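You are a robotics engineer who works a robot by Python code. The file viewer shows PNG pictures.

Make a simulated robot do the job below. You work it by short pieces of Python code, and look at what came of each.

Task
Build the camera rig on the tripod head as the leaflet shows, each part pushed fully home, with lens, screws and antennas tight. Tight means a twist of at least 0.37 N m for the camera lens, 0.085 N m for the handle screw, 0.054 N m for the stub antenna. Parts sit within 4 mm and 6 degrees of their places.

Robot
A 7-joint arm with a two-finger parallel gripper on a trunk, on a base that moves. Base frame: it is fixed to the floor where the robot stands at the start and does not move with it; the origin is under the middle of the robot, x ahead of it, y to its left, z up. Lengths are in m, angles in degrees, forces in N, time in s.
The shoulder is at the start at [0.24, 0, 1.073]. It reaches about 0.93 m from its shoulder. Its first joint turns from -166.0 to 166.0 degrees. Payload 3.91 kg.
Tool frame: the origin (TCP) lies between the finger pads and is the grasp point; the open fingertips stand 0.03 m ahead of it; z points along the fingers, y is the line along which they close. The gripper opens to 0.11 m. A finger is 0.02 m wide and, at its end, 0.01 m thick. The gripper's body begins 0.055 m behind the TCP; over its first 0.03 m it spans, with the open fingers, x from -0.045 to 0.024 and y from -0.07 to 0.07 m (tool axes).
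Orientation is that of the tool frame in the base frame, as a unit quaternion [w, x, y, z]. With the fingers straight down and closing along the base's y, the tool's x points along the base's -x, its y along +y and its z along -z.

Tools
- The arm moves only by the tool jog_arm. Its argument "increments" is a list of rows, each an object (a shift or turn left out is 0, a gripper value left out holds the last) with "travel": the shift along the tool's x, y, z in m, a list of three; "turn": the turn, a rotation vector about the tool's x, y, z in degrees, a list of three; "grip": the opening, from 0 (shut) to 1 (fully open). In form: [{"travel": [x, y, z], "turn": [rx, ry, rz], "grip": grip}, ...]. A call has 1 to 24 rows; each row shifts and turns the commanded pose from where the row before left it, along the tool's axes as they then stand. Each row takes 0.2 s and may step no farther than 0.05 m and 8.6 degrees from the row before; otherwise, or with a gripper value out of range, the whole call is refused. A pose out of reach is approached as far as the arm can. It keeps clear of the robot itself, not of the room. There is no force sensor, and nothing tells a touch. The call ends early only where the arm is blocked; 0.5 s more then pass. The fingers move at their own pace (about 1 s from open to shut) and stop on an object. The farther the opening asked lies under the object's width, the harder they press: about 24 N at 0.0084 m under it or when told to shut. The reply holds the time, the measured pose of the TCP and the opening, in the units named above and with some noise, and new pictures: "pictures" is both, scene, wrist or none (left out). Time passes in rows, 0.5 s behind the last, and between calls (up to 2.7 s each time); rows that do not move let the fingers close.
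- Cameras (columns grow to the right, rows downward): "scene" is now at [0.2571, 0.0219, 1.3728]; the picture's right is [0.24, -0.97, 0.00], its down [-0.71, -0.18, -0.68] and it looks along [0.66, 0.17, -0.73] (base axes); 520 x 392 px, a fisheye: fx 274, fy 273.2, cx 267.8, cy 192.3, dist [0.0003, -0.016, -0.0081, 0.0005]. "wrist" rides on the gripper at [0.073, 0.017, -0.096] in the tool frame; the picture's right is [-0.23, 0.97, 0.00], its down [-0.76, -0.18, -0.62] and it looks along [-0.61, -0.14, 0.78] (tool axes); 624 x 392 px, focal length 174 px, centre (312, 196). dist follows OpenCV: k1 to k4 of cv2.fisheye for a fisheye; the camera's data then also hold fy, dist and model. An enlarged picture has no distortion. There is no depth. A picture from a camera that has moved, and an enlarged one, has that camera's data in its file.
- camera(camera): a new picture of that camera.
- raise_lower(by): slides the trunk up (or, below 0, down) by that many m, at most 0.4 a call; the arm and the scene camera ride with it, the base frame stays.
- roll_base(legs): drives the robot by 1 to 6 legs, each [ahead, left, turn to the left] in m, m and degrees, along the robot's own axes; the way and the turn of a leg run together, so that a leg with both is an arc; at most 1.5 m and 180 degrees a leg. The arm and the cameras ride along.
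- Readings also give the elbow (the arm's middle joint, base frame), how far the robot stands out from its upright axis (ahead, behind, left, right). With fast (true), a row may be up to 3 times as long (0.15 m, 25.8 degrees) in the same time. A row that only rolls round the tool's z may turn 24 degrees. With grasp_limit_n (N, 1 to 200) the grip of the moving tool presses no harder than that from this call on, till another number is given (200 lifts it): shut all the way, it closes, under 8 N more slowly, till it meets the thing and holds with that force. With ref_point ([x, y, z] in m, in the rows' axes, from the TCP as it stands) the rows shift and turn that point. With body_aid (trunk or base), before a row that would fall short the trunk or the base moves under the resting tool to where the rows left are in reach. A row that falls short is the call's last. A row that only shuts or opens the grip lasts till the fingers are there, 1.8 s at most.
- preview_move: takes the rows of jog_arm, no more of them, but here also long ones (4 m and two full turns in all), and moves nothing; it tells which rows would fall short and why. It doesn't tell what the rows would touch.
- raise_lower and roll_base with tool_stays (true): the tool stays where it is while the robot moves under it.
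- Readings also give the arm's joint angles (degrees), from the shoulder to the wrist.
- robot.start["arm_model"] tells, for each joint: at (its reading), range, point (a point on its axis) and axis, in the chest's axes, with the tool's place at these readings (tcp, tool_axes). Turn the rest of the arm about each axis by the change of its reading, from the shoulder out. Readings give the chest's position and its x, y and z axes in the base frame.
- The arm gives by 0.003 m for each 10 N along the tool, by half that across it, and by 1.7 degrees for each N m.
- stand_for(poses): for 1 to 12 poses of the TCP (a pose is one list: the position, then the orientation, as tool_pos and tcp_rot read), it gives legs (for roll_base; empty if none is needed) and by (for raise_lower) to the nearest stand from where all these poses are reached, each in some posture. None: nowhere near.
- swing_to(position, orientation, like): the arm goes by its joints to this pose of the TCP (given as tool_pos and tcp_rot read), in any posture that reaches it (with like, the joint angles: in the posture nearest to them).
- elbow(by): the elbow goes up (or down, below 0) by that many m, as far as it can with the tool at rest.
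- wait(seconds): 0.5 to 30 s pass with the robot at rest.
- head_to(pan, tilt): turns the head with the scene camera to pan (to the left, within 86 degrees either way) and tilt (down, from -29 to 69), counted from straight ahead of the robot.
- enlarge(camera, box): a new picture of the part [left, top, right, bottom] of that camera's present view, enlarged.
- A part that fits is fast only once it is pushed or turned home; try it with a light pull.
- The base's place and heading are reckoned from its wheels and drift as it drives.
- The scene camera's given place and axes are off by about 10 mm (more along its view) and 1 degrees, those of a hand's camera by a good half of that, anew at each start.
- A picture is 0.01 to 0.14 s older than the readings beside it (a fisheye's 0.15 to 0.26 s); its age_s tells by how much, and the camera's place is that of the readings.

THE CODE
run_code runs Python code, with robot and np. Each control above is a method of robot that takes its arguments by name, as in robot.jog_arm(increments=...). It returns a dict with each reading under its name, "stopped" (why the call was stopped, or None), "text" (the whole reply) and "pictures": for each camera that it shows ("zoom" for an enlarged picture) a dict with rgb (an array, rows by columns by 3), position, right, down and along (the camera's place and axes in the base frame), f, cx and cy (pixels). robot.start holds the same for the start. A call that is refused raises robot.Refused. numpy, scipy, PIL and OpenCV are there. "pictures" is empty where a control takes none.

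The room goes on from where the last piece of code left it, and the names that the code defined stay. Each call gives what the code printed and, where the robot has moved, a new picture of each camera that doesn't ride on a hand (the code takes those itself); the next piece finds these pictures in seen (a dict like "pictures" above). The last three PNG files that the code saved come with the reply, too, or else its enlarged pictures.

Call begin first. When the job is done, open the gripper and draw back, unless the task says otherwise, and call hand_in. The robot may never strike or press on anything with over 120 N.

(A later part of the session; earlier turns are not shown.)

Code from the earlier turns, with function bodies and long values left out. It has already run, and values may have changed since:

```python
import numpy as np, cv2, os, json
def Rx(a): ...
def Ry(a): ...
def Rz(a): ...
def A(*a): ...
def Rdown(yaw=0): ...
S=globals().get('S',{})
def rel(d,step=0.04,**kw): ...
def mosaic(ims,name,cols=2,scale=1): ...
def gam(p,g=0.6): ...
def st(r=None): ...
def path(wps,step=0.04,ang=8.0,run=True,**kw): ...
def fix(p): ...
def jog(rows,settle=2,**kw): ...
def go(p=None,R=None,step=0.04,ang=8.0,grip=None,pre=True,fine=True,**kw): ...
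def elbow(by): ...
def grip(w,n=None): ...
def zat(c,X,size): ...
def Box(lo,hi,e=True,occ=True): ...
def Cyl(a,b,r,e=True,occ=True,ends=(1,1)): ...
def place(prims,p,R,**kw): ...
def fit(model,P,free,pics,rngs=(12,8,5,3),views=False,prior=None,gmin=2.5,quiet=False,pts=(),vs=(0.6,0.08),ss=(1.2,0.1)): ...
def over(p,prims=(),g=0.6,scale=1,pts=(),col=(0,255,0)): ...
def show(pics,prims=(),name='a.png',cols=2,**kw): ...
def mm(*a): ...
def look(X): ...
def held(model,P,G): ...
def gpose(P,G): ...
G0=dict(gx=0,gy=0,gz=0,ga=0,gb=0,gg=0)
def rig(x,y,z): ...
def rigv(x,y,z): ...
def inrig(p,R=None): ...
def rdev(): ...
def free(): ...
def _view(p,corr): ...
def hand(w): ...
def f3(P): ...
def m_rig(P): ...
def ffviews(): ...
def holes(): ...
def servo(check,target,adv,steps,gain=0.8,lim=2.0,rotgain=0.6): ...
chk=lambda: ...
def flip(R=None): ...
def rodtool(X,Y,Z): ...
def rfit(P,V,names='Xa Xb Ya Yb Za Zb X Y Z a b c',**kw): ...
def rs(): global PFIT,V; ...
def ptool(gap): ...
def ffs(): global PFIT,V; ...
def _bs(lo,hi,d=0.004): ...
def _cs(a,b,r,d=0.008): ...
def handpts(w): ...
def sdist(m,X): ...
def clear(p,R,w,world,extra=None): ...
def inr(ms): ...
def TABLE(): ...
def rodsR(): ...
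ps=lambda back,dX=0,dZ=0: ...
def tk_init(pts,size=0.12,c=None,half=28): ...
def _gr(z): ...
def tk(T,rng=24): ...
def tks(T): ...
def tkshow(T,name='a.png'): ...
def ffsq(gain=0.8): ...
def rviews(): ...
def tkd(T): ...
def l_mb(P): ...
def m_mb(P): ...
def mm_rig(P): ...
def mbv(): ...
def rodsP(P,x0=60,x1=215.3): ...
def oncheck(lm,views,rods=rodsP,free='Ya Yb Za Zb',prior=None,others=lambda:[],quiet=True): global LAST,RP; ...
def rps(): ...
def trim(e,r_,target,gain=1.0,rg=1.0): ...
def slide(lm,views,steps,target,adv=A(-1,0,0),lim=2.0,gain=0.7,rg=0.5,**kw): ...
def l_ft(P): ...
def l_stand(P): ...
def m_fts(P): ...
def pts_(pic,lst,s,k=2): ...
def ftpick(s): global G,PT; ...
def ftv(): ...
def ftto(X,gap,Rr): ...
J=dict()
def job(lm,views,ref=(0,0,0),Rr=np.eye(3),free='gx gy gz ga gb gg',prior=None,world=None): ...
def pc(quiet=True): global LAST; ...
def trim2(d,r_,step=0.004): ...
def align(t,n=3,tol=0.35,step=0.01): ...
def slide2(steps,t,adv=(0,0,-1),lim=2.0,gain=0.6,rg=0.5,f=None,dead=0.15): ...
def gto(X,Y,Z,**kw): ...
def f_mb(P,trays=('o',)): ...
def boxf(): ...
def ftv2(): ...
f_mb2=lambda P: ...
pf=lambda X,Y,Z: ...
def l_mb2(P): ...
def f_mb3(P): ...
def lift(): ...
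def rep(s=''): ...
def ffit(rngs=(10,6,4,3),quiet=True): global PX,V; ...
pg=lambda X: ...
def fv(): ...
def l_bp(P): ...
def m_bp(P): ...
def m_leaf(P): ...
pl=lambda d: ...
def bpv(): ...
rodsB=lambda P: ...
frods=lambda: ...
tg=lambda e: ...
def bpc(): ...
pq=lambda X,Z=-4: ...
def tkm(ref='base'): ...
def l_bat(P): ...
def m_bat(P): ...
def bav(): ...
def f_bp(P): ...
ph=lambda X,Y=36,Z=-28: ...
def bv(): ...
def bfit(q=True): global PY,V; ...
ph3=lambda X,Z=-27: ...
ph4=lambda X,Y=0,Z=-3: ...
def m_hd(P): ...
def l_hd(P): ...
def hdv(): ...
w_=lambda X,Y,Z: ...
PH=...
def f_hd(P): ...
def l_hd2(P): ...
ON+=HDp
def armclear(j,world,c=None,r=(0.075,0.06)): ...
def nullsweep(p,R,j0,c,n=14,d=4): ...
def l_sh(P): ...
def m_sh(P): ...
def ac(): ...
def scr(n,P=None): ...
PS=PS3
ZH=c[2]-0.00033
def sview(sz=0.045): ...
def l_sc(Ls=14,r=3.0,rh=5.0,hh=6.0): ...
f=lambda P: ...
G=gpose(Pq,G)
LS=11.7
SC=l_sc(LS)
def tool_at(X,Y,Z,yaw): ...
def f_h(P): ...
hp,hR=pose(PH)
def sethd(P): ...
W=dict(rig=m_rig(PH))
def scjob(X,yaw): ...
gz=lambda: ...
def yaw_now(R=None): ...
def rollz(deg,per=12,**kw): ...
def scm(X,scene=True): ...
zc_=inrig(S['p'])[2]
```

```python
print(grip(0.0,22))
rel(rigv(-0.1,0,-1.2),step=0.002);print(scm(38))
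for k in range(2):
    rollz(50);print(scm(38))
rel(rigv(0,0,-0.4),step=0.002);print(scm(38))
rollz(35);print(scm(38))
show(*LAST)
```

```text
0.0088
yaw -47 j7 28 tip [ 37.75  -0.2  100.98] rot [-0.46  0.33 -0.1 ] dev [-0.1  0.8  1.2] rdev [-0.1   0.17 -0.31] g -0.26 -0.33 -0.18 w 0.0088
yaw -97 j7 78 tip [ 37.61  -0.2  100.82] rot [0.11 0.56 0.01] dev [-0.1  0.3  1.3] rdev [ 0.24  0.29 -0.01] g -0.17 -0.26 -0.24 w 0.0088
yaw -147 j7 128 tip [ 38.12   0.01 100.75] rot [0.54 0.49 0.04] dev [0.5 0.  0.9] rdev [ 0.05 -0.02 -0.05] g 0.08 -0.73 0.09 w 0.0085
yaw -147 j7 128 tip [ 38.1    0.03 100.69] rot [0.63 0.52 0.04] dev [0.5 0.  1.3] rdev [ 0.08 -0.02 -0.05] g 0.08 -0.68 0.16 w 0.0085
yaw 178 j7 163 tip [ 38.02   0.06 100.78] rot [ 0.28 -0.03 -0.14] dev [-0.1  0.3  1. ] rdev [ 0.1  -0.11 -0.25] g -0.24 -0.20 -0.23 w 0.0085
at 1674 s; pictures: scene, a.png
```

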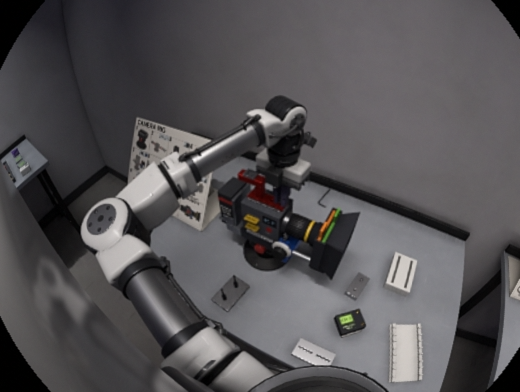

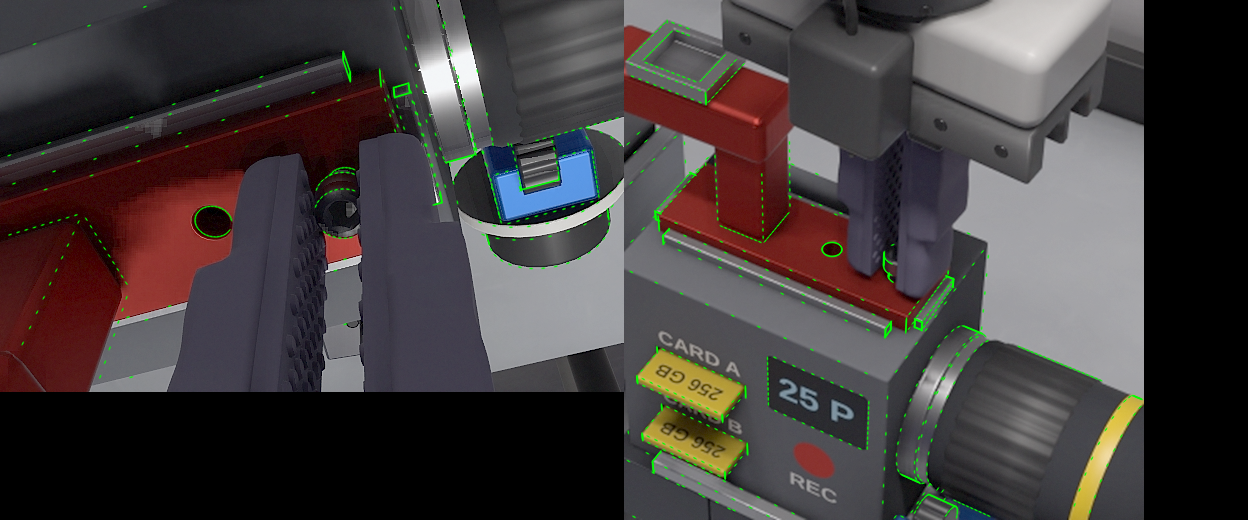

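```python
rel(rigv(0,0,1.0),step=0.002)
print(grip(0.018));free()
rollz(-(yaw_now()-33)%360*-1 if False else -(S['j'][6]+52),per=20);st()
def f_s(P): return m_rig(P)+inr(place(SC,mm(P['sX'],P['sY'],P['sZ']),Rx(P['sa'])@Ry(P['sb'])))
def smeas(X,Z0,quiet=True,Y=-0.2,free_='sX sY sZ'):
    global LAST
    Z=[zat('wrist',rig(X-4,0,110),0.06),zat('scene',rig(X-4,0,112),0.06)]
    for z in Z:
        z['tool']=(S['mp'].copy(),S['mR'].copy())
        if z['cam']=='wrist': fix(z)
    P=fit(f_s,dict(PH,sX=X,sY=Y,sZ=Z0,sa=0,sb=0),free_,Z,rngs=(8,5,3,2),views=True,prior=dict(sX=.3,sY=.3,sZ=3,sa=2,sb=2),vs=(1.5,.15),ss=(2,.1),gmin=1.5,quiet=quiet)
    _,tp,tR=_view(Z[0],P['_corr']);LAST=(Z,f_s(P))
    return A(P['sX'],P['sY'],P['sZ']).round(2),inrig(tp+tR@A(0,0,0.03)),P
s_,tp_,P=smeas(38.1,112.5,False,free_='sX sY sZ sa sb');print(s_,tp_,inrig(S['p']+S['R']@A(0,0,0.03)))
show(*LAST);mosaic([gam(z) for z in LAST[0]],'b.png',2,1.5)
```

```text
0.0177
t 1678.9 p [0.8194 0.2924 1.0111] z [ 0.001  0.003 -1.   ] y [-0.538  0.843  0.002] w 0.0177 j [-85  98  86 104 -99 -92 -51] elb [0.47 0.37 1.2 ] 
fit n 1220 med 0.4 inl 0.88 | sX=37.94(0.14) sY=-0.25(0.24) sZ=112.37(0.40) sa=-0.24(1.54) sb=-0.12(1.29)
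   ('s', 61, 1203) [ 0.15 -0.42  0.56  0.01  0.02 -0.02]
   ('v', 1203) [-0.09  0.24 -0.58 -0.04 -0.04  0.05]
[ 37.94  -0.25 112.37] [ 36.62   1.19 111.46] [ 36.87   1.21 112.04]
at 1679 s; pictures: scene, a.png, b.png
```

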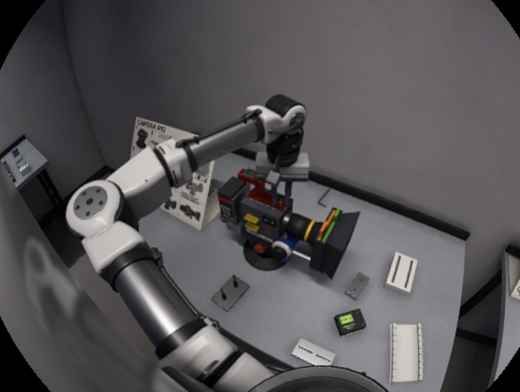

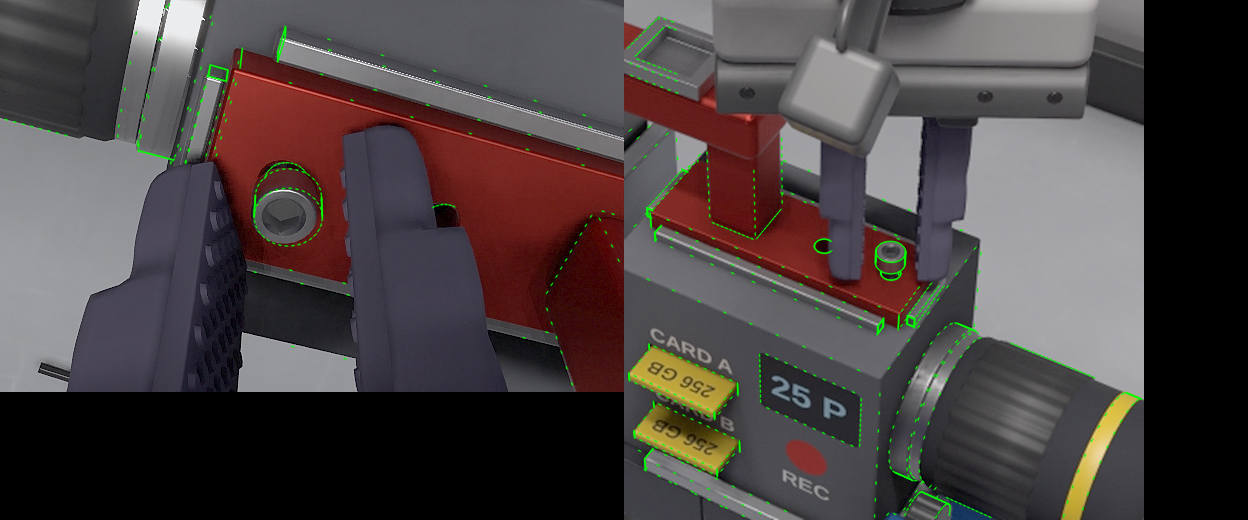

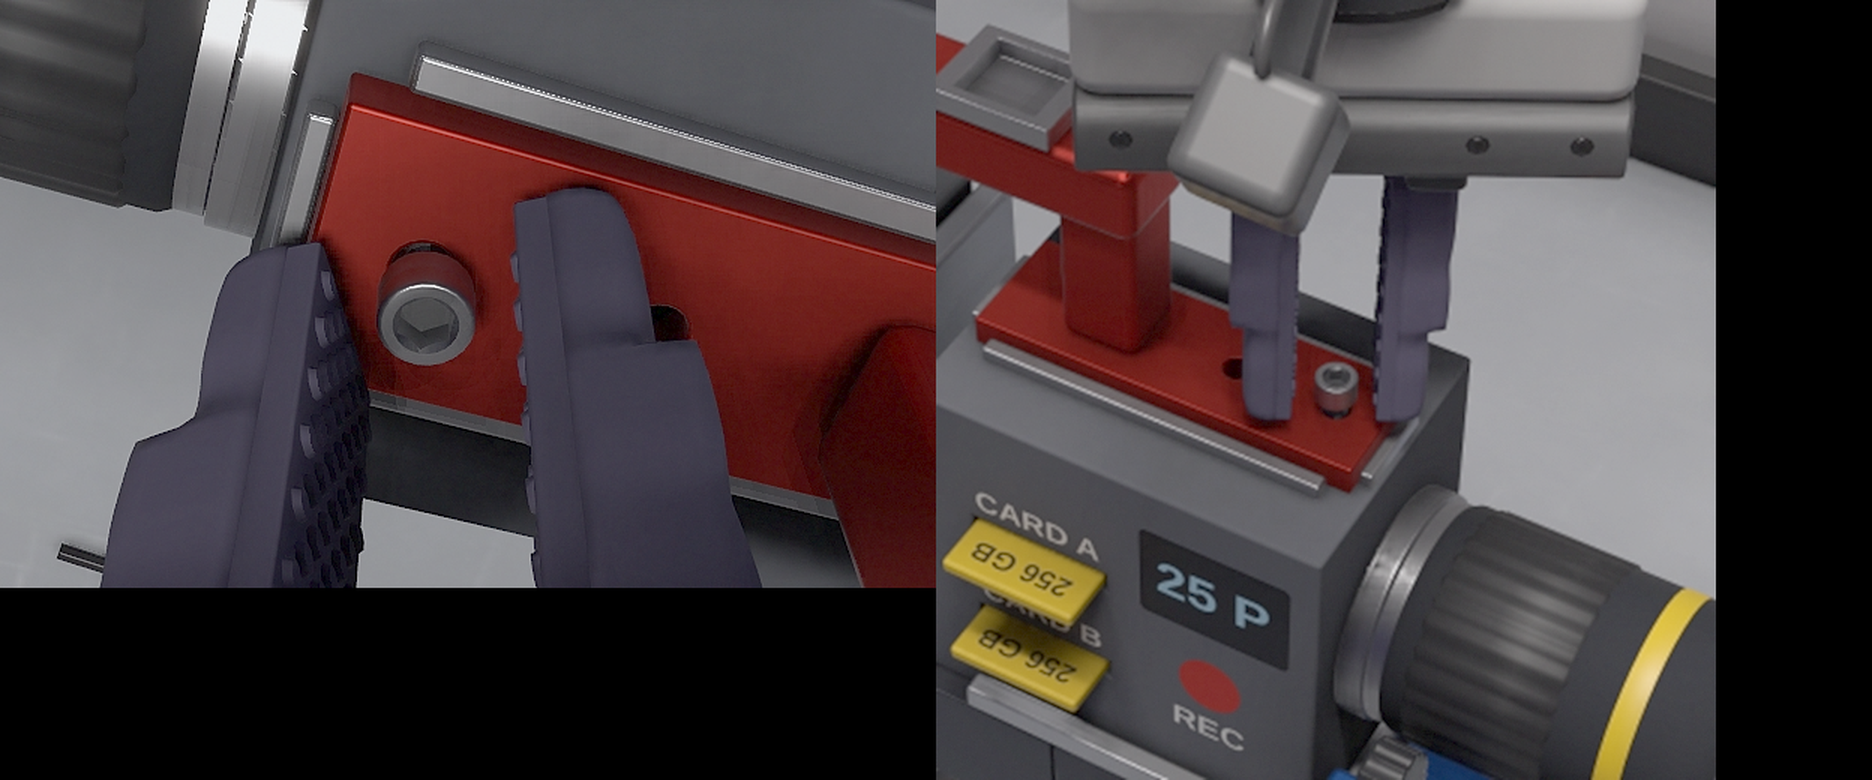

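```python
def tipnow(k='p'): return inrig(S[k]+S['R' if k=='p' else 'mR']@A(0,0,0.03))
def centre(X,Y,Z,n=3,tol=0.35):
    """fingertip centre to rig X,Y,Z, tool upright"""
    for i in range(n):
        go(rig(X,Y,Z+30),Rdown(yaw_now()),pre=False,fine=False,step=0.004)
        if np.abs(tipnow()-A(X,Y,Z)).max()<tol: break
    return tipnow()
def stroke(X,Y,zs,press=1.3,pitch=1.0,j0=-166,j1=166,n=22,parts=3,log=True,zmin=108.6):
    free();rollz(j0-S['j'][6],per=16)
    t=centre(X,Y,max(zs+0.3,zmin));S['contact']=True;w=grip(0.0,n)
    if log: print(' grasp at',t,'w',w,'dev',rdev()[0].round(1))
    rel(rigv(0,0,-press),step=0.002);tot=j1-S['j'][6]
    for k in range(parts):
        rollz(tot/parts)
        if log: print('   j7 %.0f'%S['j'][6],'tip',tipnow('mp'),'dev',rdev()[0].round(1),rdev()[1].round(2),S['w'])
        if k<parts-1 and pitch: rel(rigv(0,0,-pitch*tot/parts/360),step=0.002)
    rel(rigv(0,0,press*0.6),step=0.002);grip(0.018);free()
def peek(X,zs,Y=-0.2):
    rollz(-52-S['j'][6],per=16);s_,tp_,P=smeas(X,zs,Y=Y);print('screw',s_,'finger tip',tp_,tipnow());return s_
stroke(38.0,-0.25,112.4)
s_=peek(38.0,112)
show(*LAST);mosaic([gam(z) for z in LAST[0]],'b.png',2,1.5)
```

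```text
grasp at [ 38.    -0.25 112.7 ] w 0.0089 dev [0.2 0.2 0.2]
   j7 -56 tip [ 37.68  -0.06 112.08] dev [-0.3  0.   0.7] [ 0.32 -0.03  0.17] 0.0088
   j7 53 tip [ 37.94  -0.42 111.54] dev [ 0.  -0.3  0.4] [0.26 0.14 0.12] 0.0089
   j7 163 tip [ 38.45   0.25 111.54] dev [0.5 0.4 0.7] [0.19 0.1  0.38] 0.0088
screw [ 37.96  -0.15 111.36] finger tip [ 39.2   -0.94 110.9 ] [ 39.39  -0.56 111.21]
at 1699 s; pictures: scene, a.png, b.png
```

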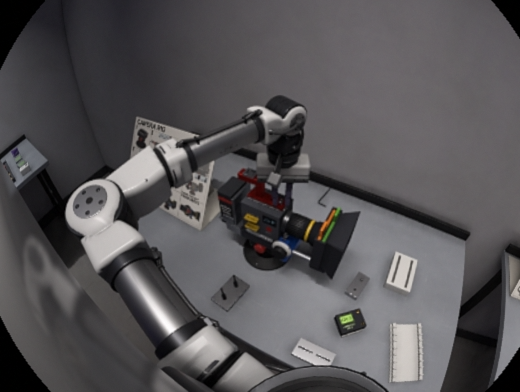

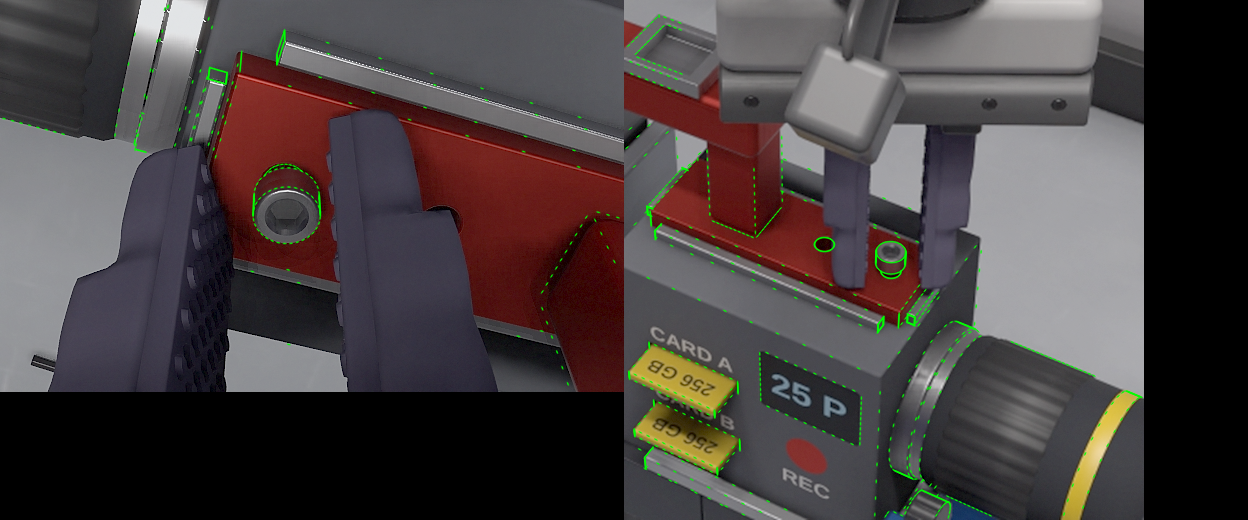

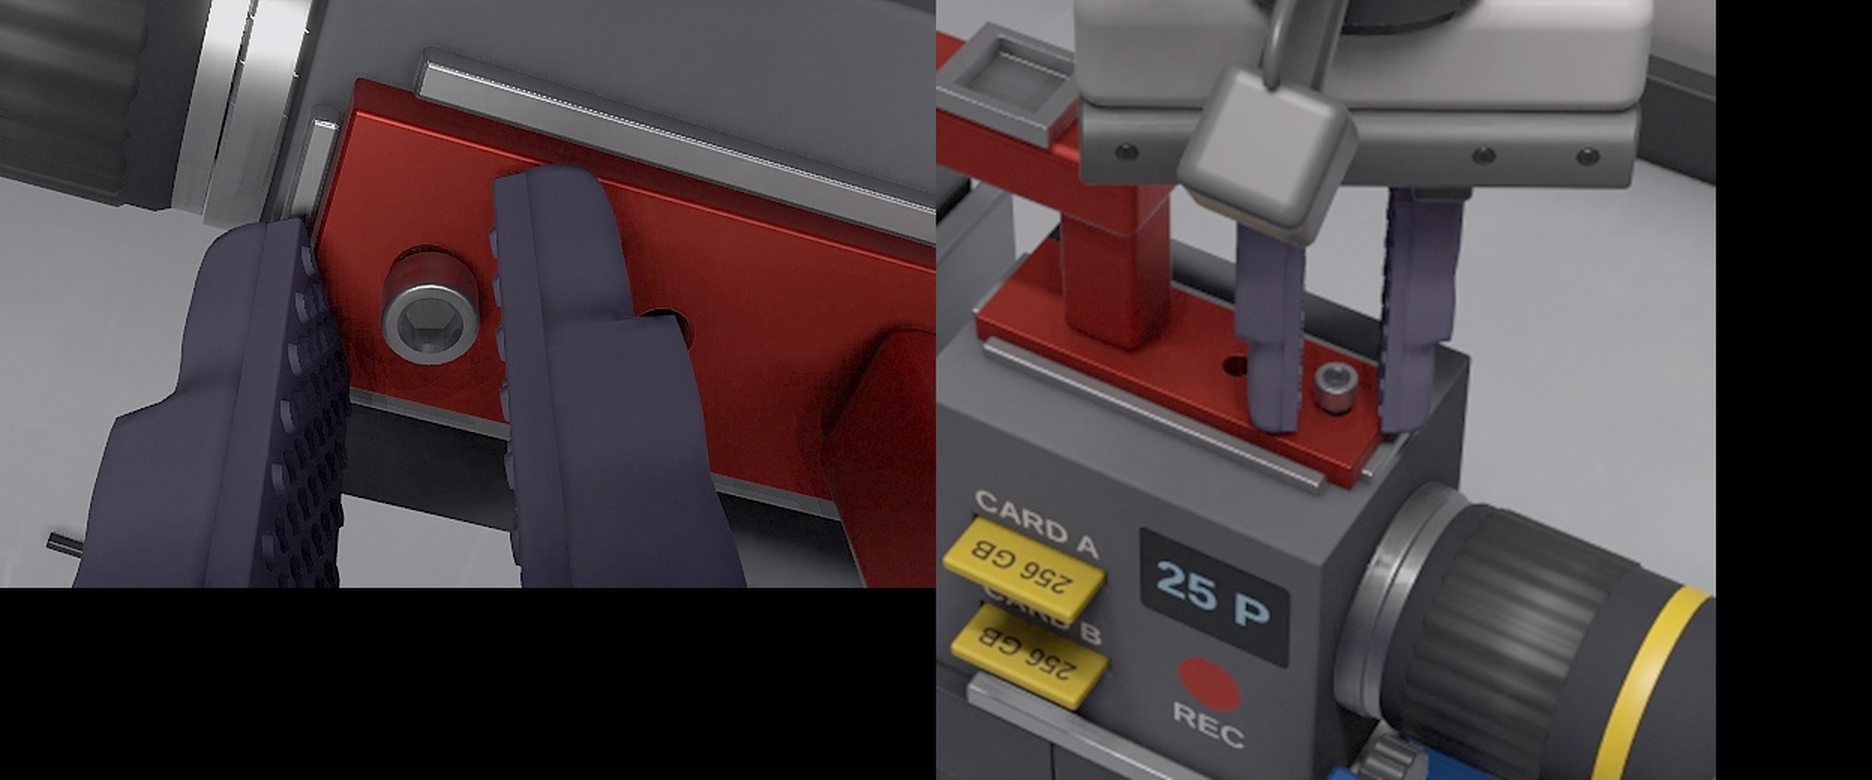

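```python
ims=[]
for i in range(3):
    stroke(38.0,-0.2,s_[2],press=0.7,zmin=109.6)
    s_=peek(38.0,s_[2]-0.9);ims.append(gam(LAST[0][0]))
st()
mosaic(ims+[gam(LAST[0][1])],'b.png',2,1.2)
```

```text
grasp at [ 38.23  -0.36 111.52] w 0.0091 dev [-0.2  0.  -0.1]
   j7 -56 tip [ 37.73   0.21 110.86] dev [-0.5  0.5  0. ] [0.13 0.1  0.02] 0.0092
   j7 54 tip [ 38.81  -0.36 111.11] dev [ 0.7 -0.2  0.6] [ 0.38  0.17 -0.11] 0.0091
   j7 164 tip [ 38.19   0.52 110.65] dev [0.  0.8 0.4] [ 0.15  0.16 -0.29] 0.0091
screw [ 37.89  -0.26 110.65] finger tip [ 38.36  -0.71 111.13] [ 38.67  -0.89 112.03]
 grasp at [ 38.07  -0.29 110.71] w 0.0089 dev [ 0.3 -0.3 -0.3]
   j7 -55 tip [ 37.93   0.42 110.07] dev [-0.1  0.5  0.1] [ 0.36  0.14 -0.2 ] 0.0089
   j7 55 tip [ 38.86  -0.05 109.66] dev [ 0.8  0.  -0. ] [ 0.44 -0.07 -0.36] 0.0088
   j7 164 tip [ 38.95  -0.65 109.21] dev [ 0.8 -0.5 -0.2] [ 0.24 -0.09 -0.22] 0.0087
screw [ 37.97  -0.15 109.44] finger tip [ 36.6   -0.42 109.2 ] [ 36.39  -0.12 109.03]
 grasp at [ 37.87  -0.47 109.64] w 0.0088 dev [-0.4 -0.6 -0.2]
   j7 -56 tip [ 38.42   1.15 109.11] dev [0.6 1.6 0.2] [ 0.05  0.08 -0.15] 0.0087
   j7 55 tip [ 38.29   0.32 108.01] dev [ 0.4  0.9 -0.6] [-0.19 -0.05 -0.26] 0.0087
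   j7 165 tip [ 38.22  -0.98 108.74] dev [ 0.4 -0.4  0.4] [-0.14  0.08 -0.37] 0.0087
screw [ 37.96  -0.24 108.72] finger tip [ 38.22   0.57 109.24] [ 38.61   0.57 109.61]
t 1757.6 p [0.8188 0.2907 1.0087] z [ 0.002  0.002 -1.   ] y [-0.538  0.843  0.001] w 0.0179 j [ -83   80   75  105  -84 -107  -51] elb [0.48 0.37 1.11]
at 1758 s; pictures: scene, b.png
```

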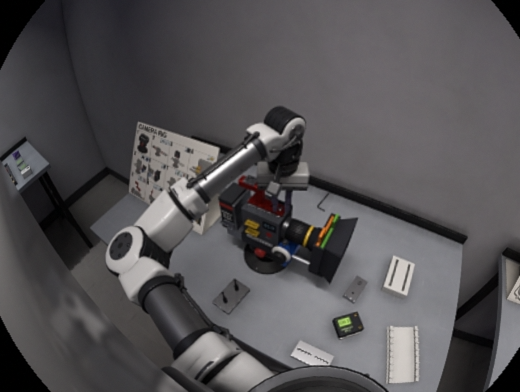

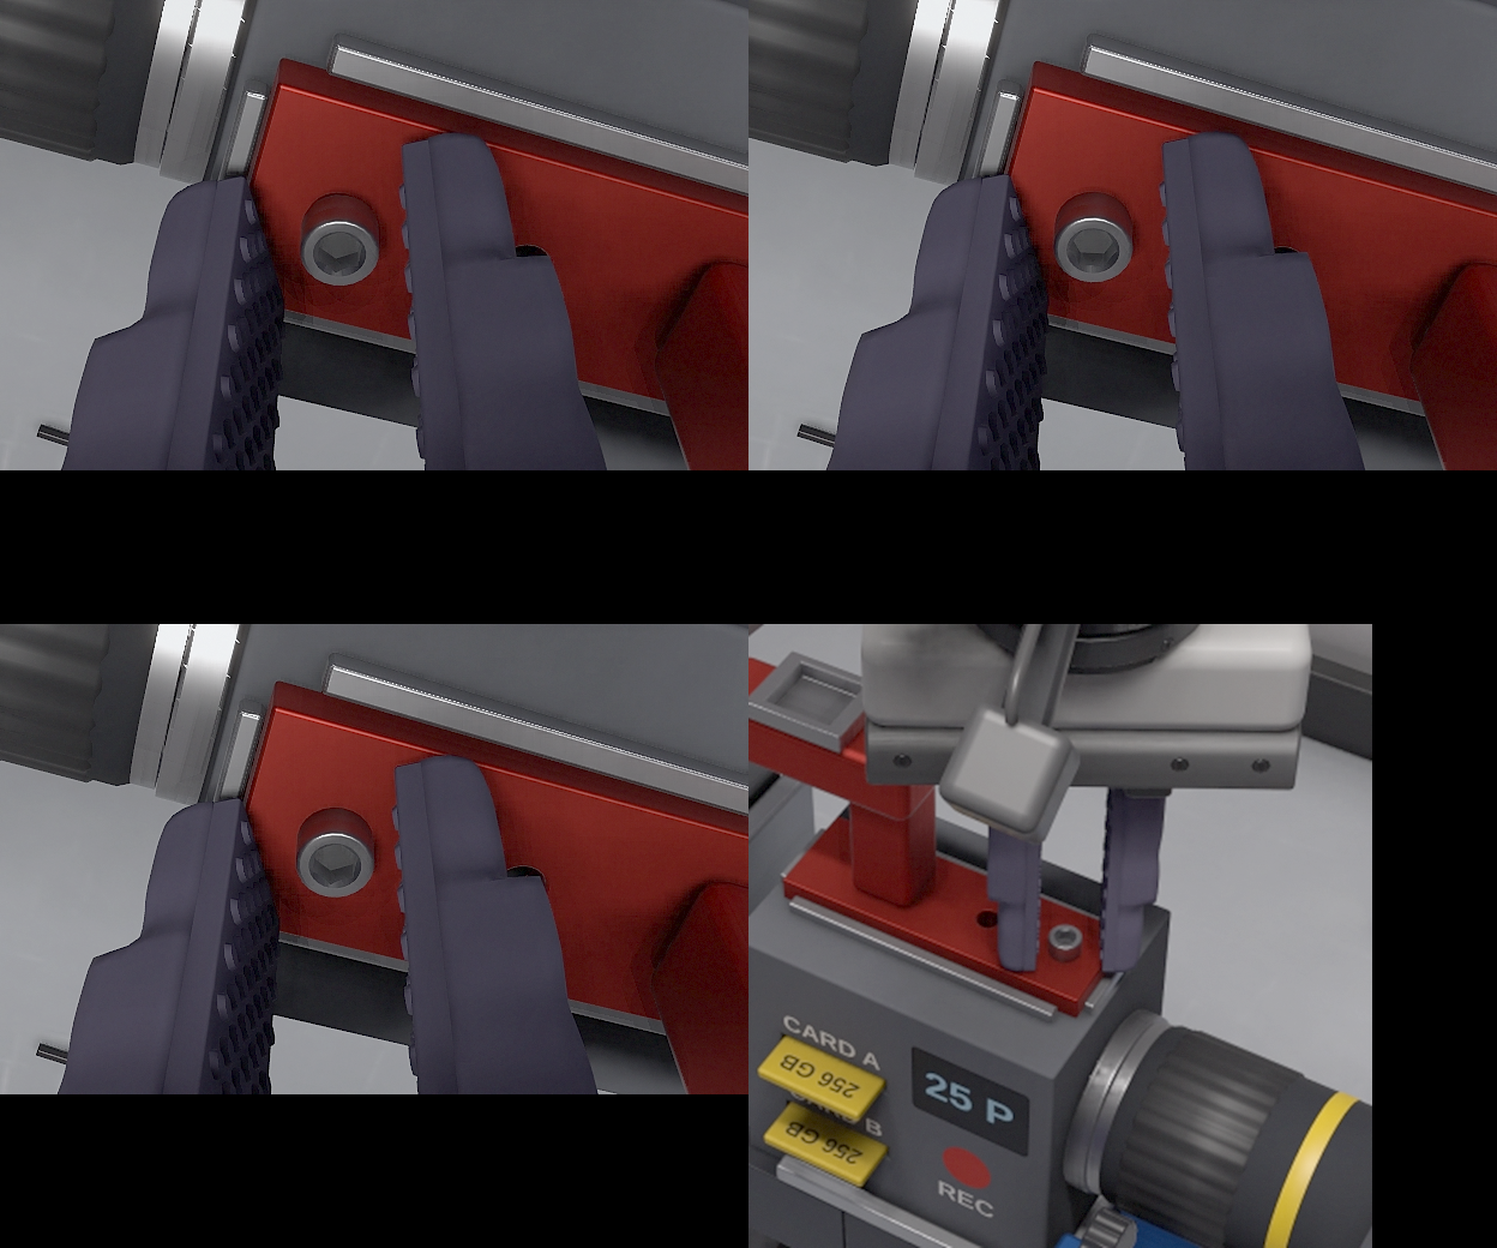

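```python
free();rel(A(0,0,0.10),step=0.02);elbow(0.15);st()
grip(0.022)
path([(A(0.83,0.15,1.12),Rdown(50)),(A(0.855,0.0,1.10),Rdown(90))]);st();print(ac())
go(A(0.855,0.005,0.92));elbow(0.15);st();print(ac())
go(A(0.858,0.018,0.85));elbow(0.15);st();print(ac())
look(A(0.83,0.05,0.88))
PS['which']='f'
c=scr('f')
Z2=[zat('wrist',c+A(-0.015,0,0),0.10),zat('scene',c+A(-0.015,0,0.01),0.12)]
PS2=fit(m_sh,PS,'x y yaw H',Z2,rngs=(8,5,3,2),views=True,gmin=1.5);print(scr('f',PS2),scr('f'))
show(Z2,m_sh(PS2))
```

```text
t 1760.5 p [0.8193 0.2915 1.1085] z [ 0.001  0.001 -1.   ] y [-0.537  0.844  0.   ] w 0.0179 j [ -86  111   84  100 -112  -92  -47] elb [0.46 0.35 1.29] 
t 1764.3 p [0.8548 0.0021 1.1015] z [-0.001  0.005 -1.   ] y [-1.    -0.001  0.001] w 0.0218 j [ -55  110   80  109 -112  -93 -146] elb [0.63 0.28 1.28] 
{'upper': 233, 'fore': 243}
t 1768.3 p [0.8552 0.0039 0.9202] z [-0.001  0.005 -1.   ] y [-1.    -0.002  0.001] w 0.0218 j [ -44  124  119  114 -115  -54 -142] elb [0.65 0.21 1.33] 
{'upper': 271, 'fore': 118}
t 1771.6 p [0.8577 0.0174 0.8498] z [-0.001  0.004 -1.   ] y [-1.    -0.001  0.001] w 0.0218 j [ -35  123  135  112 -114  -41 -141] elb [0.68 0.18 1.32] 
{'upper': 253, 'fore': 59}
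fit n 308 med 0.32 inl 0.98 | x=840.42(0.59) y=36.82(0.61) yaw=-6.76(0.26) H=18.06(0.43)
   ('s', 62, 1255) [ 0.37  0.46  0.14  0.04 -0.03  0.02]
   ('v', 1255) [-0.09 -0.11  0.03  0.    0.01  0.  ]
Traceback (most recent call last):
  File "code272", line 10, in <module>
    PS2=fit(m_sh,PS,'x y yaw H',Z2,rngs=(8,5,3,2),views=True,gmin=1.5);print(scr('f',PS2),scr('f'))
ValueError: could not convert string to float: 'f'
at 1773 s; pictures: scene, 5804_zoom.png, 5806_zoom.png
```

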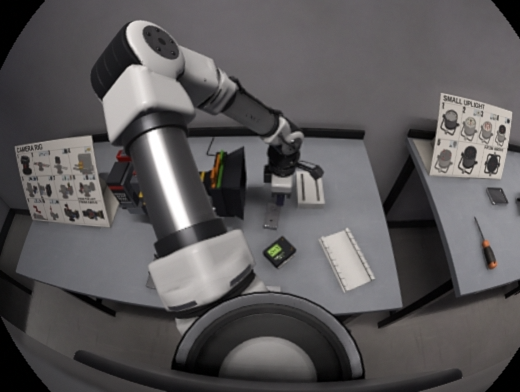

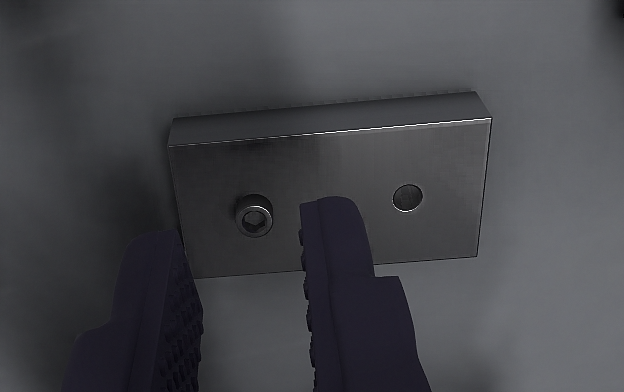

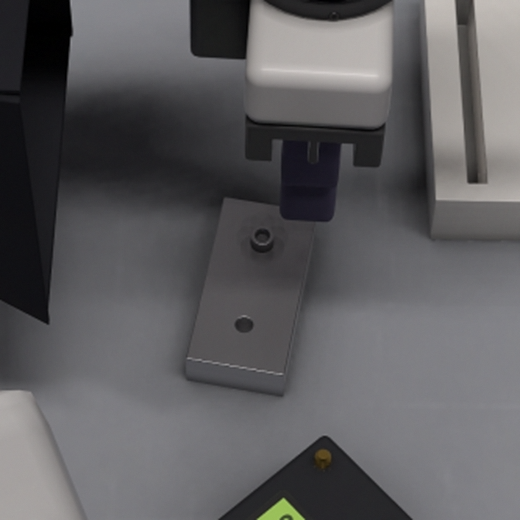

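```python
PS.pop('which')
def l_sh(P): return [Box(mm(-P['L']/2,-P['W']/2,0),mm(P['L']/2,P['W']/2,P['H'])),Cyl(mm(P['uf'],P['vf'],P['H']),mm(P['uf'],P['vf'],P['H']+P['hh']),P['r']/1000)]
PS2=fit(m_sh,PS,'x y yaw H',Z2,rngs=(8,5,3,2),views=True,gmin=1.5);print(scr('f',PS2),scr('f'))
c=scr('f',PS2)
go(c+A(0,-0.002,0.03+0.012),Rdown(90));st();print(ac())
elbow(0.1);st();print(ac())
Z3=[zat('wrist',c+A(-0.01,0,0.005),0.08),zat('scene',c+A(-0.01,0,0.01),0.09)]
PS3=fit(m_sh,PS2,'x y yaw H uf vf',Z3,rngs=(8,5,3,2),views=True,gmin=1.5,prior=dict(uf=.3,vf=.3,H=.3))
print(scr('f',PS3),ZH,clear(scr('f',PS3)+A(0,0,.03),Rdown(90),0.022,W))
z=zat('scene',A(0.85,0.06,0.93),0.30)
mosaic([over(p,m_sh(PS3)) for p in Z3]+[gam(Z3[0]),gam(z)],'a.png')
```

```text
fit n 308 med 0.32 inl 0.98 | x=840.42(0.59) y=36.82(0.61) yaw=-6.76(0.26) H=18.06(0.43)
   ('s', 62, 1255) [ 0.37  0.46  0.14  0.04 -0.03  0.02]
   ('v', 1255) [-0.09 -0.11  0.03  0.    0.01  0.  ]
[0.8603 0.0343 0.7676] [0.86   0.0335 0.7673]
t 1775.0 p [0.8607 0.032  0.8094] z [-0.    -0.001 -1.   ] y [-1. -0.  0.] w 0.0218 j [ -40  114  132  110 -104  -44 -144] elb [0.68 0.22 1.27] 
{'upper': 212, 'fore': 22}
t 1776.5 p [0.8607 0.032  0.8094] z [-0.    -0.001 -1.   ] y [-1. -0.  0.] w 0.0218 j [ -30  121  144  110 -117  -34 -138] elb [0.69 0.17 1.31] 
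{'upper': 240, 'fore': 25}
fit n 208 med 0.16 inl 0.93 | x=840.75(0.59) y=36.07(0.59) yaw=-7.05(0.25) H=18.09(0.24) uf=19.89(0.13) vf=-0.17(0.18)
   ('s', 62, 1258) [ 0.18  0.18  0.06  0.01 -0.02  0.01]
   ('v', 1258) [-0.04 -0.05 -0.02  0.    0.    0.  ]
[0.8605 0.0335 0.7676] 0.7670013643211783 {'wrist/rig': 22.2}
at 1777 s; pictures: scene, a.png
```

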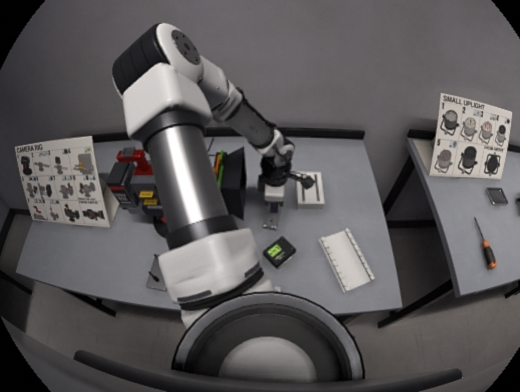

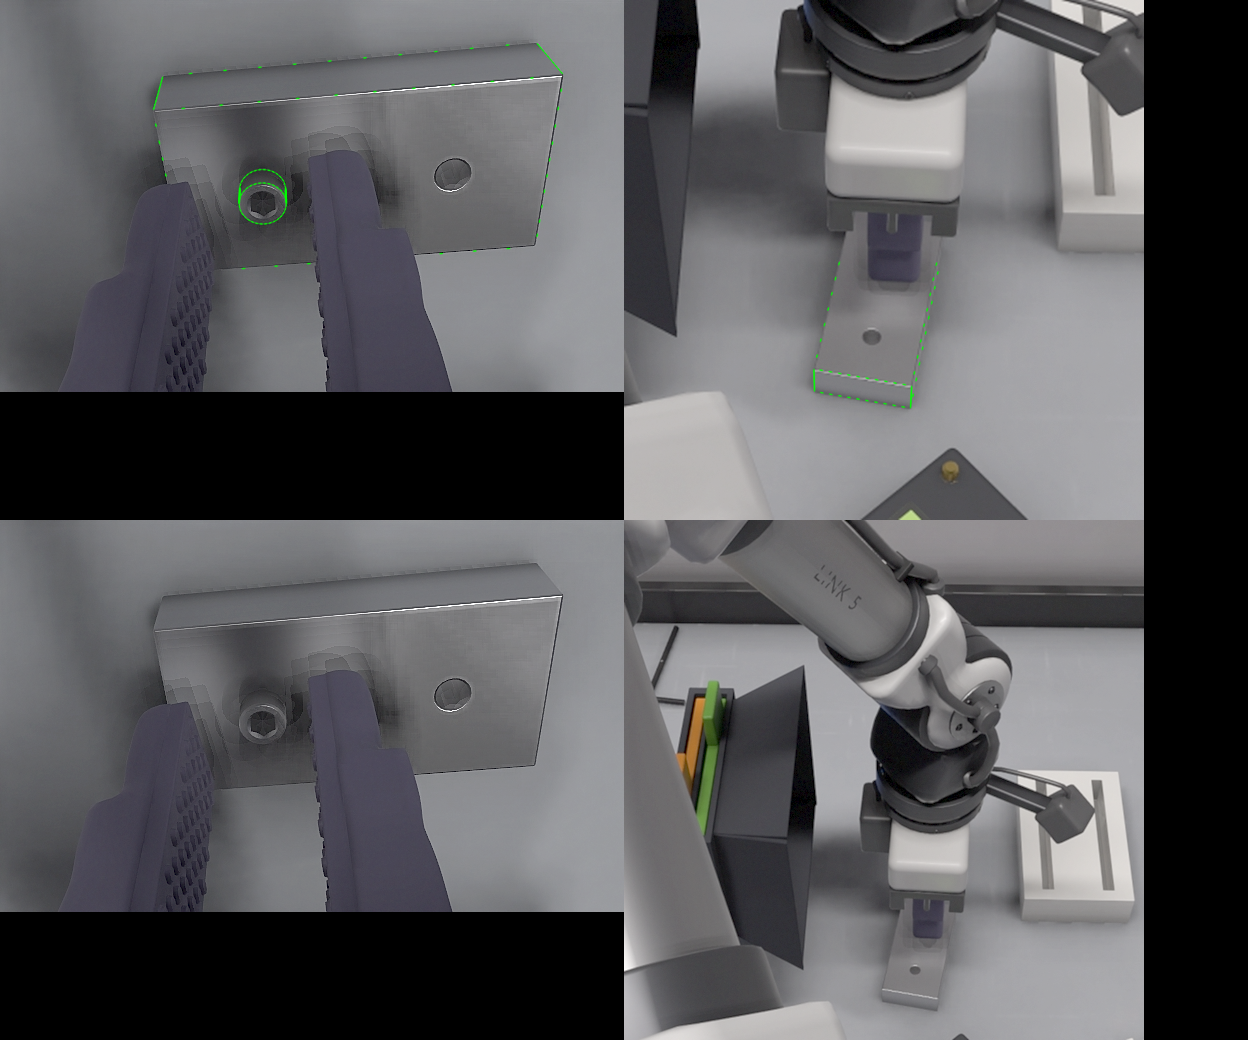

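```python
c=scr('f',PS3);c[1]-=0.0003
go(A(c[0],c[1],ZH+0.03+0.0008),Rdown(90),pre=False,fine=False,step=0.006)
print('meas tip above %.2f'%((S['mp'][2]-0.03-ZH)*1000),(S['mp']-c)[:2]*1000,(S['p']-c)[:2]*1000,ac())
S['contact']=True
print(grip(0.0,16));print('meas tip above %.2f'%((S['mp'][2]-0.03-ZH)*1000),(S['mp']-c)[:2]*1000,S['dev'].round(2));print(ac())
Z=[zat('wrist',c+A(0.0,0,0.005),0.06)]
rel(A(0,0,0.024),step=0.004);print(S['w'],S['dev'].round(2));free()
Z+=[zat('wrist',c+A(0.0,0,0.015),0.06)]
mosaic([gam(z) for z in Z],'a.png');print(ac())
```

```text
meas tip above 1.86 [-0.1683  0.4907] [-0.1035  0.3019] {'upper': 230, 'fore': 18}
0.009
meas tip above 1.88 [-0.2071  0.3774] [-0.1   0.08  0.43]
{'upper': 230, 'fore': 18}
0.009 [ 0.05 -0.48 -1.37]
{'upper': 226, 'fore': 27}
at 1781 s; pictures: scene, a.png
```

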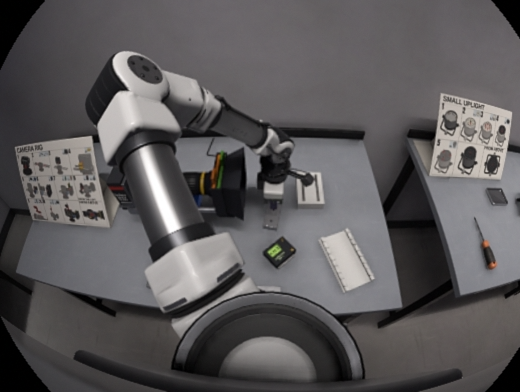

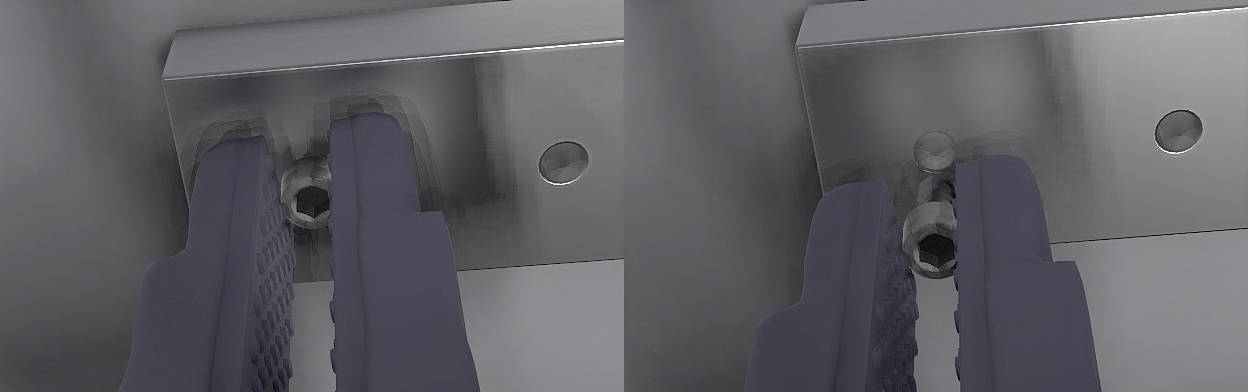

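```python
go(A(0.85,0.015,0.90),Rdown(90),step=0.02);print(ac())
go(A(0.82,0.01,1.10),Rdown(90));print(ac())
go(A(0.76,0.05,1.20),Rdown(3));look(S['p']+A(0,0,-0.05));st()
tip=S['p']+S['R']@A(0,0,0.035)
Z=[zat('wrist',tip,0.04),sview()]
for y in(-30,35):
    go(None,Rdown(y));Z.append(sview())
G=(mm(0,0,31.7),Rx(180))
f=lambda P:held(l_sc(11.45),P,G)
Pq=fit(f,dict(G0,gc=28),'gx gy gz ga gb',Z,rngs=(14,10,6,4,3),views=True,prior=dict(gx=1,gy=.2,gz=.7,ga=.7,gb=3),ss=(2,0.1),gmin=1.5)
show(Z,f(Pq),cols=2)
```

```text
{'upper': 206, 'fore': 94}
{'upper': 244, 'fore': 246}
t 1790.6 p [0.7603 0.05   1.1999] z [ 0.     0.004 -1.   ] y [-0.052  0.999  0.004] w 0.009 j [ -68  110   59  116 -122 -107  -60] elb [0.55 0.32 1.28] 
fit n 256 med 0.4 inl 0.86 | gx=-0.94(0.33) gy=-0.10(0.12) gz=-0.20(0.55) ga=0.13(0.42) gb=0.84(0.61)
   ('s', 63, 1266) [ 0.24  0.36  0.19  0.01 -0.01  0.  ]
   ('s', 63, 1268) [ 0.35  0.81  0.53  0.01 -0.01  0.01]
   ('s', 63, 1270) [-0.07  0.63 -0.21  0.01  0.    0.01]
   ('v', 1266) [-0.02 -0.03 -0.02 -0.    0.   -0.  ]
   ('v', 1268) [-0.03 -0.07 -0.05  0.    0.   -0.  ]
   ('v', 1270) [ 0.01 -0.06  0.02 -0.    0.   -0.  ]
at 1796 s; pictures: scene, a.png
```

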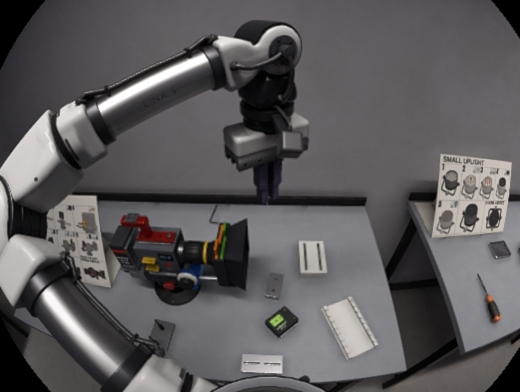

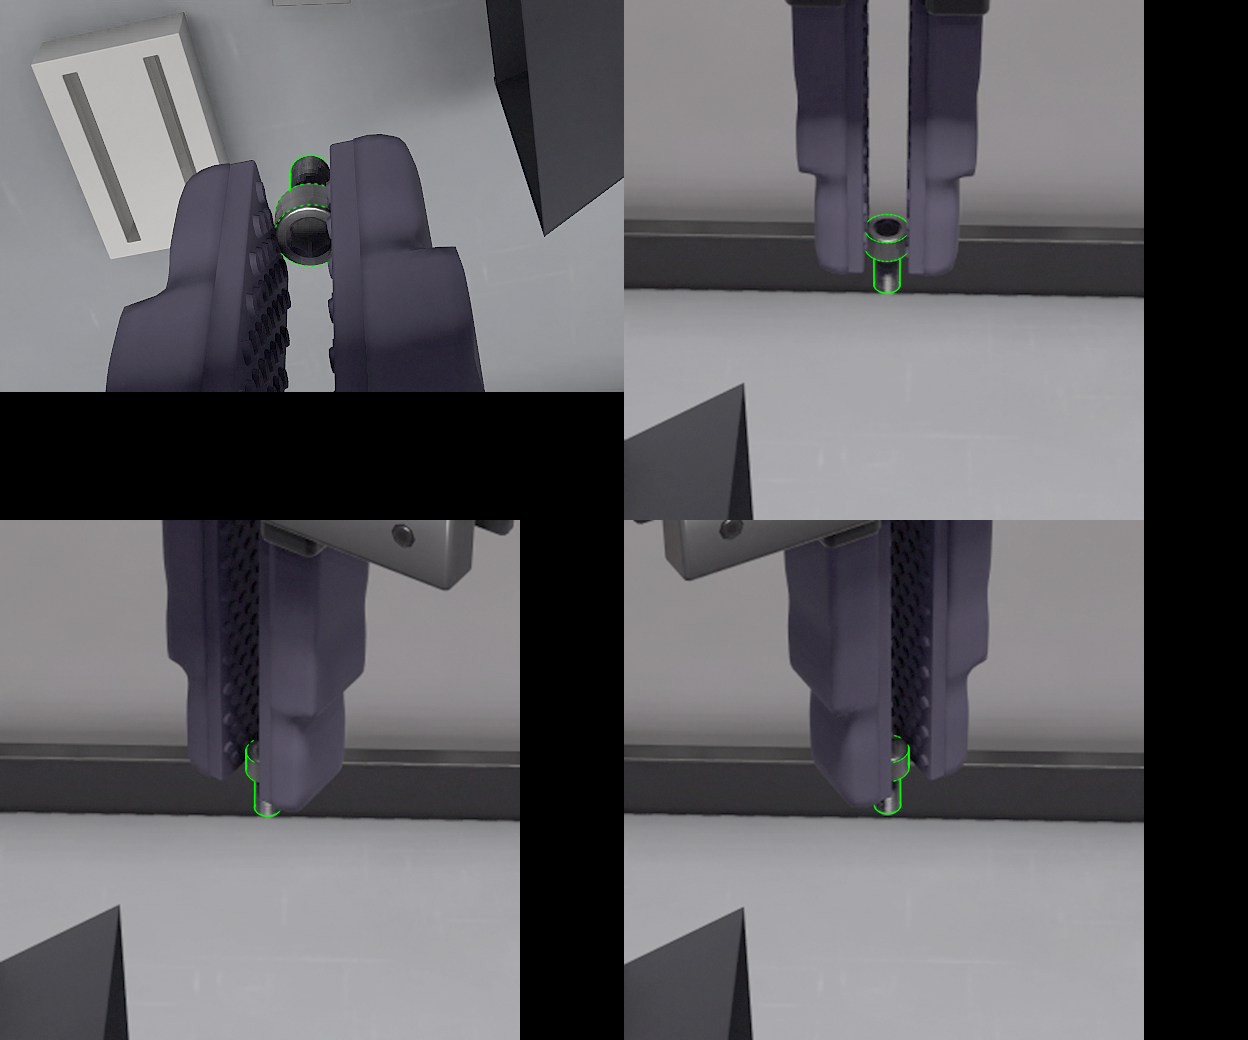

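```python
Pq['gb']=0.5;G=gpose(Pq,G)
ON.append(Cyl(mm(38,-0.2,108.7),mm(38,-0.2,114.7),0.005));W=dict(rig=m_rig(PH))
print(clear(*tool_at(12.2,-0.3,108.5,93),0.01,W))
path([(A(0.80,0.2,1.15),Rdown(70)),tool_at(22,-0.3,195,93)]);st();print(ac())
go(*tool_at(18,-0.3,150,93),step=0.02);go(*tool_at(12.2,-0.3,127,93),step=0.01);st();print(ac())
look(rig(20,0,108))
job(SC,lambda:[zat('wrist',rig(14,0,108),0.07),zat('scene',rig(14,0,112),0.08)],ref=(0,0,-LS),Rr=Rz(np.degrees(np.arctan2(*(hR.T@Rdown(93)@G[1])[[1,0],0]))),free='gx gy gz gb',prior=dict(gx=.2,gy=.1,gz=.2,gb=.7))
print(pc(False));show(*LAST);mosaic([gam(z) for z in LAST[0]],'b.png',2,1.5)
```

```text
{'finger/rig': 2.2}
t 1798.3 p [0.8157 0.307  1.0955] z [ 0.002 -0.002 -1.   ] y [-0.999 -0.049 -0.002] w 0.009 j [ -86  108   82   98 -109  -94 -106] elb [0.46 0.36 1.26] 
{'upper': 319, 'fore': 201}
t 1801.2 p [0.8164 0.3162 1.0278] z [ 0.     0.002 -1.   ] y [-0.999 -0.053 -0.   ] w 0.009 j [ -86  104   88  101 -104  -89 -107] elb [0.46 0.37 1.23] 
{'upper': 316, 'fore': 137}
fit n 1218 med 0.48 inl 0.82 | gx=0.01(0.14) gy=-0.03(0.08) gz=-0.00(0.18) gb=-0.12(0.50)
   ('s', 64, 1274) [ 0.32 -0.32  0.49  0.01  0.01 -0.01]
   ('v', 1274) [-0.92 -0.29  1.41  0.03 -0.07 -0.05]
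(array([ 12.36,  -1.17, 116.94]), array([ 0.22, -0.22,  0.02]))
at 1803 s; pictures: scene, a.png, b.png
```

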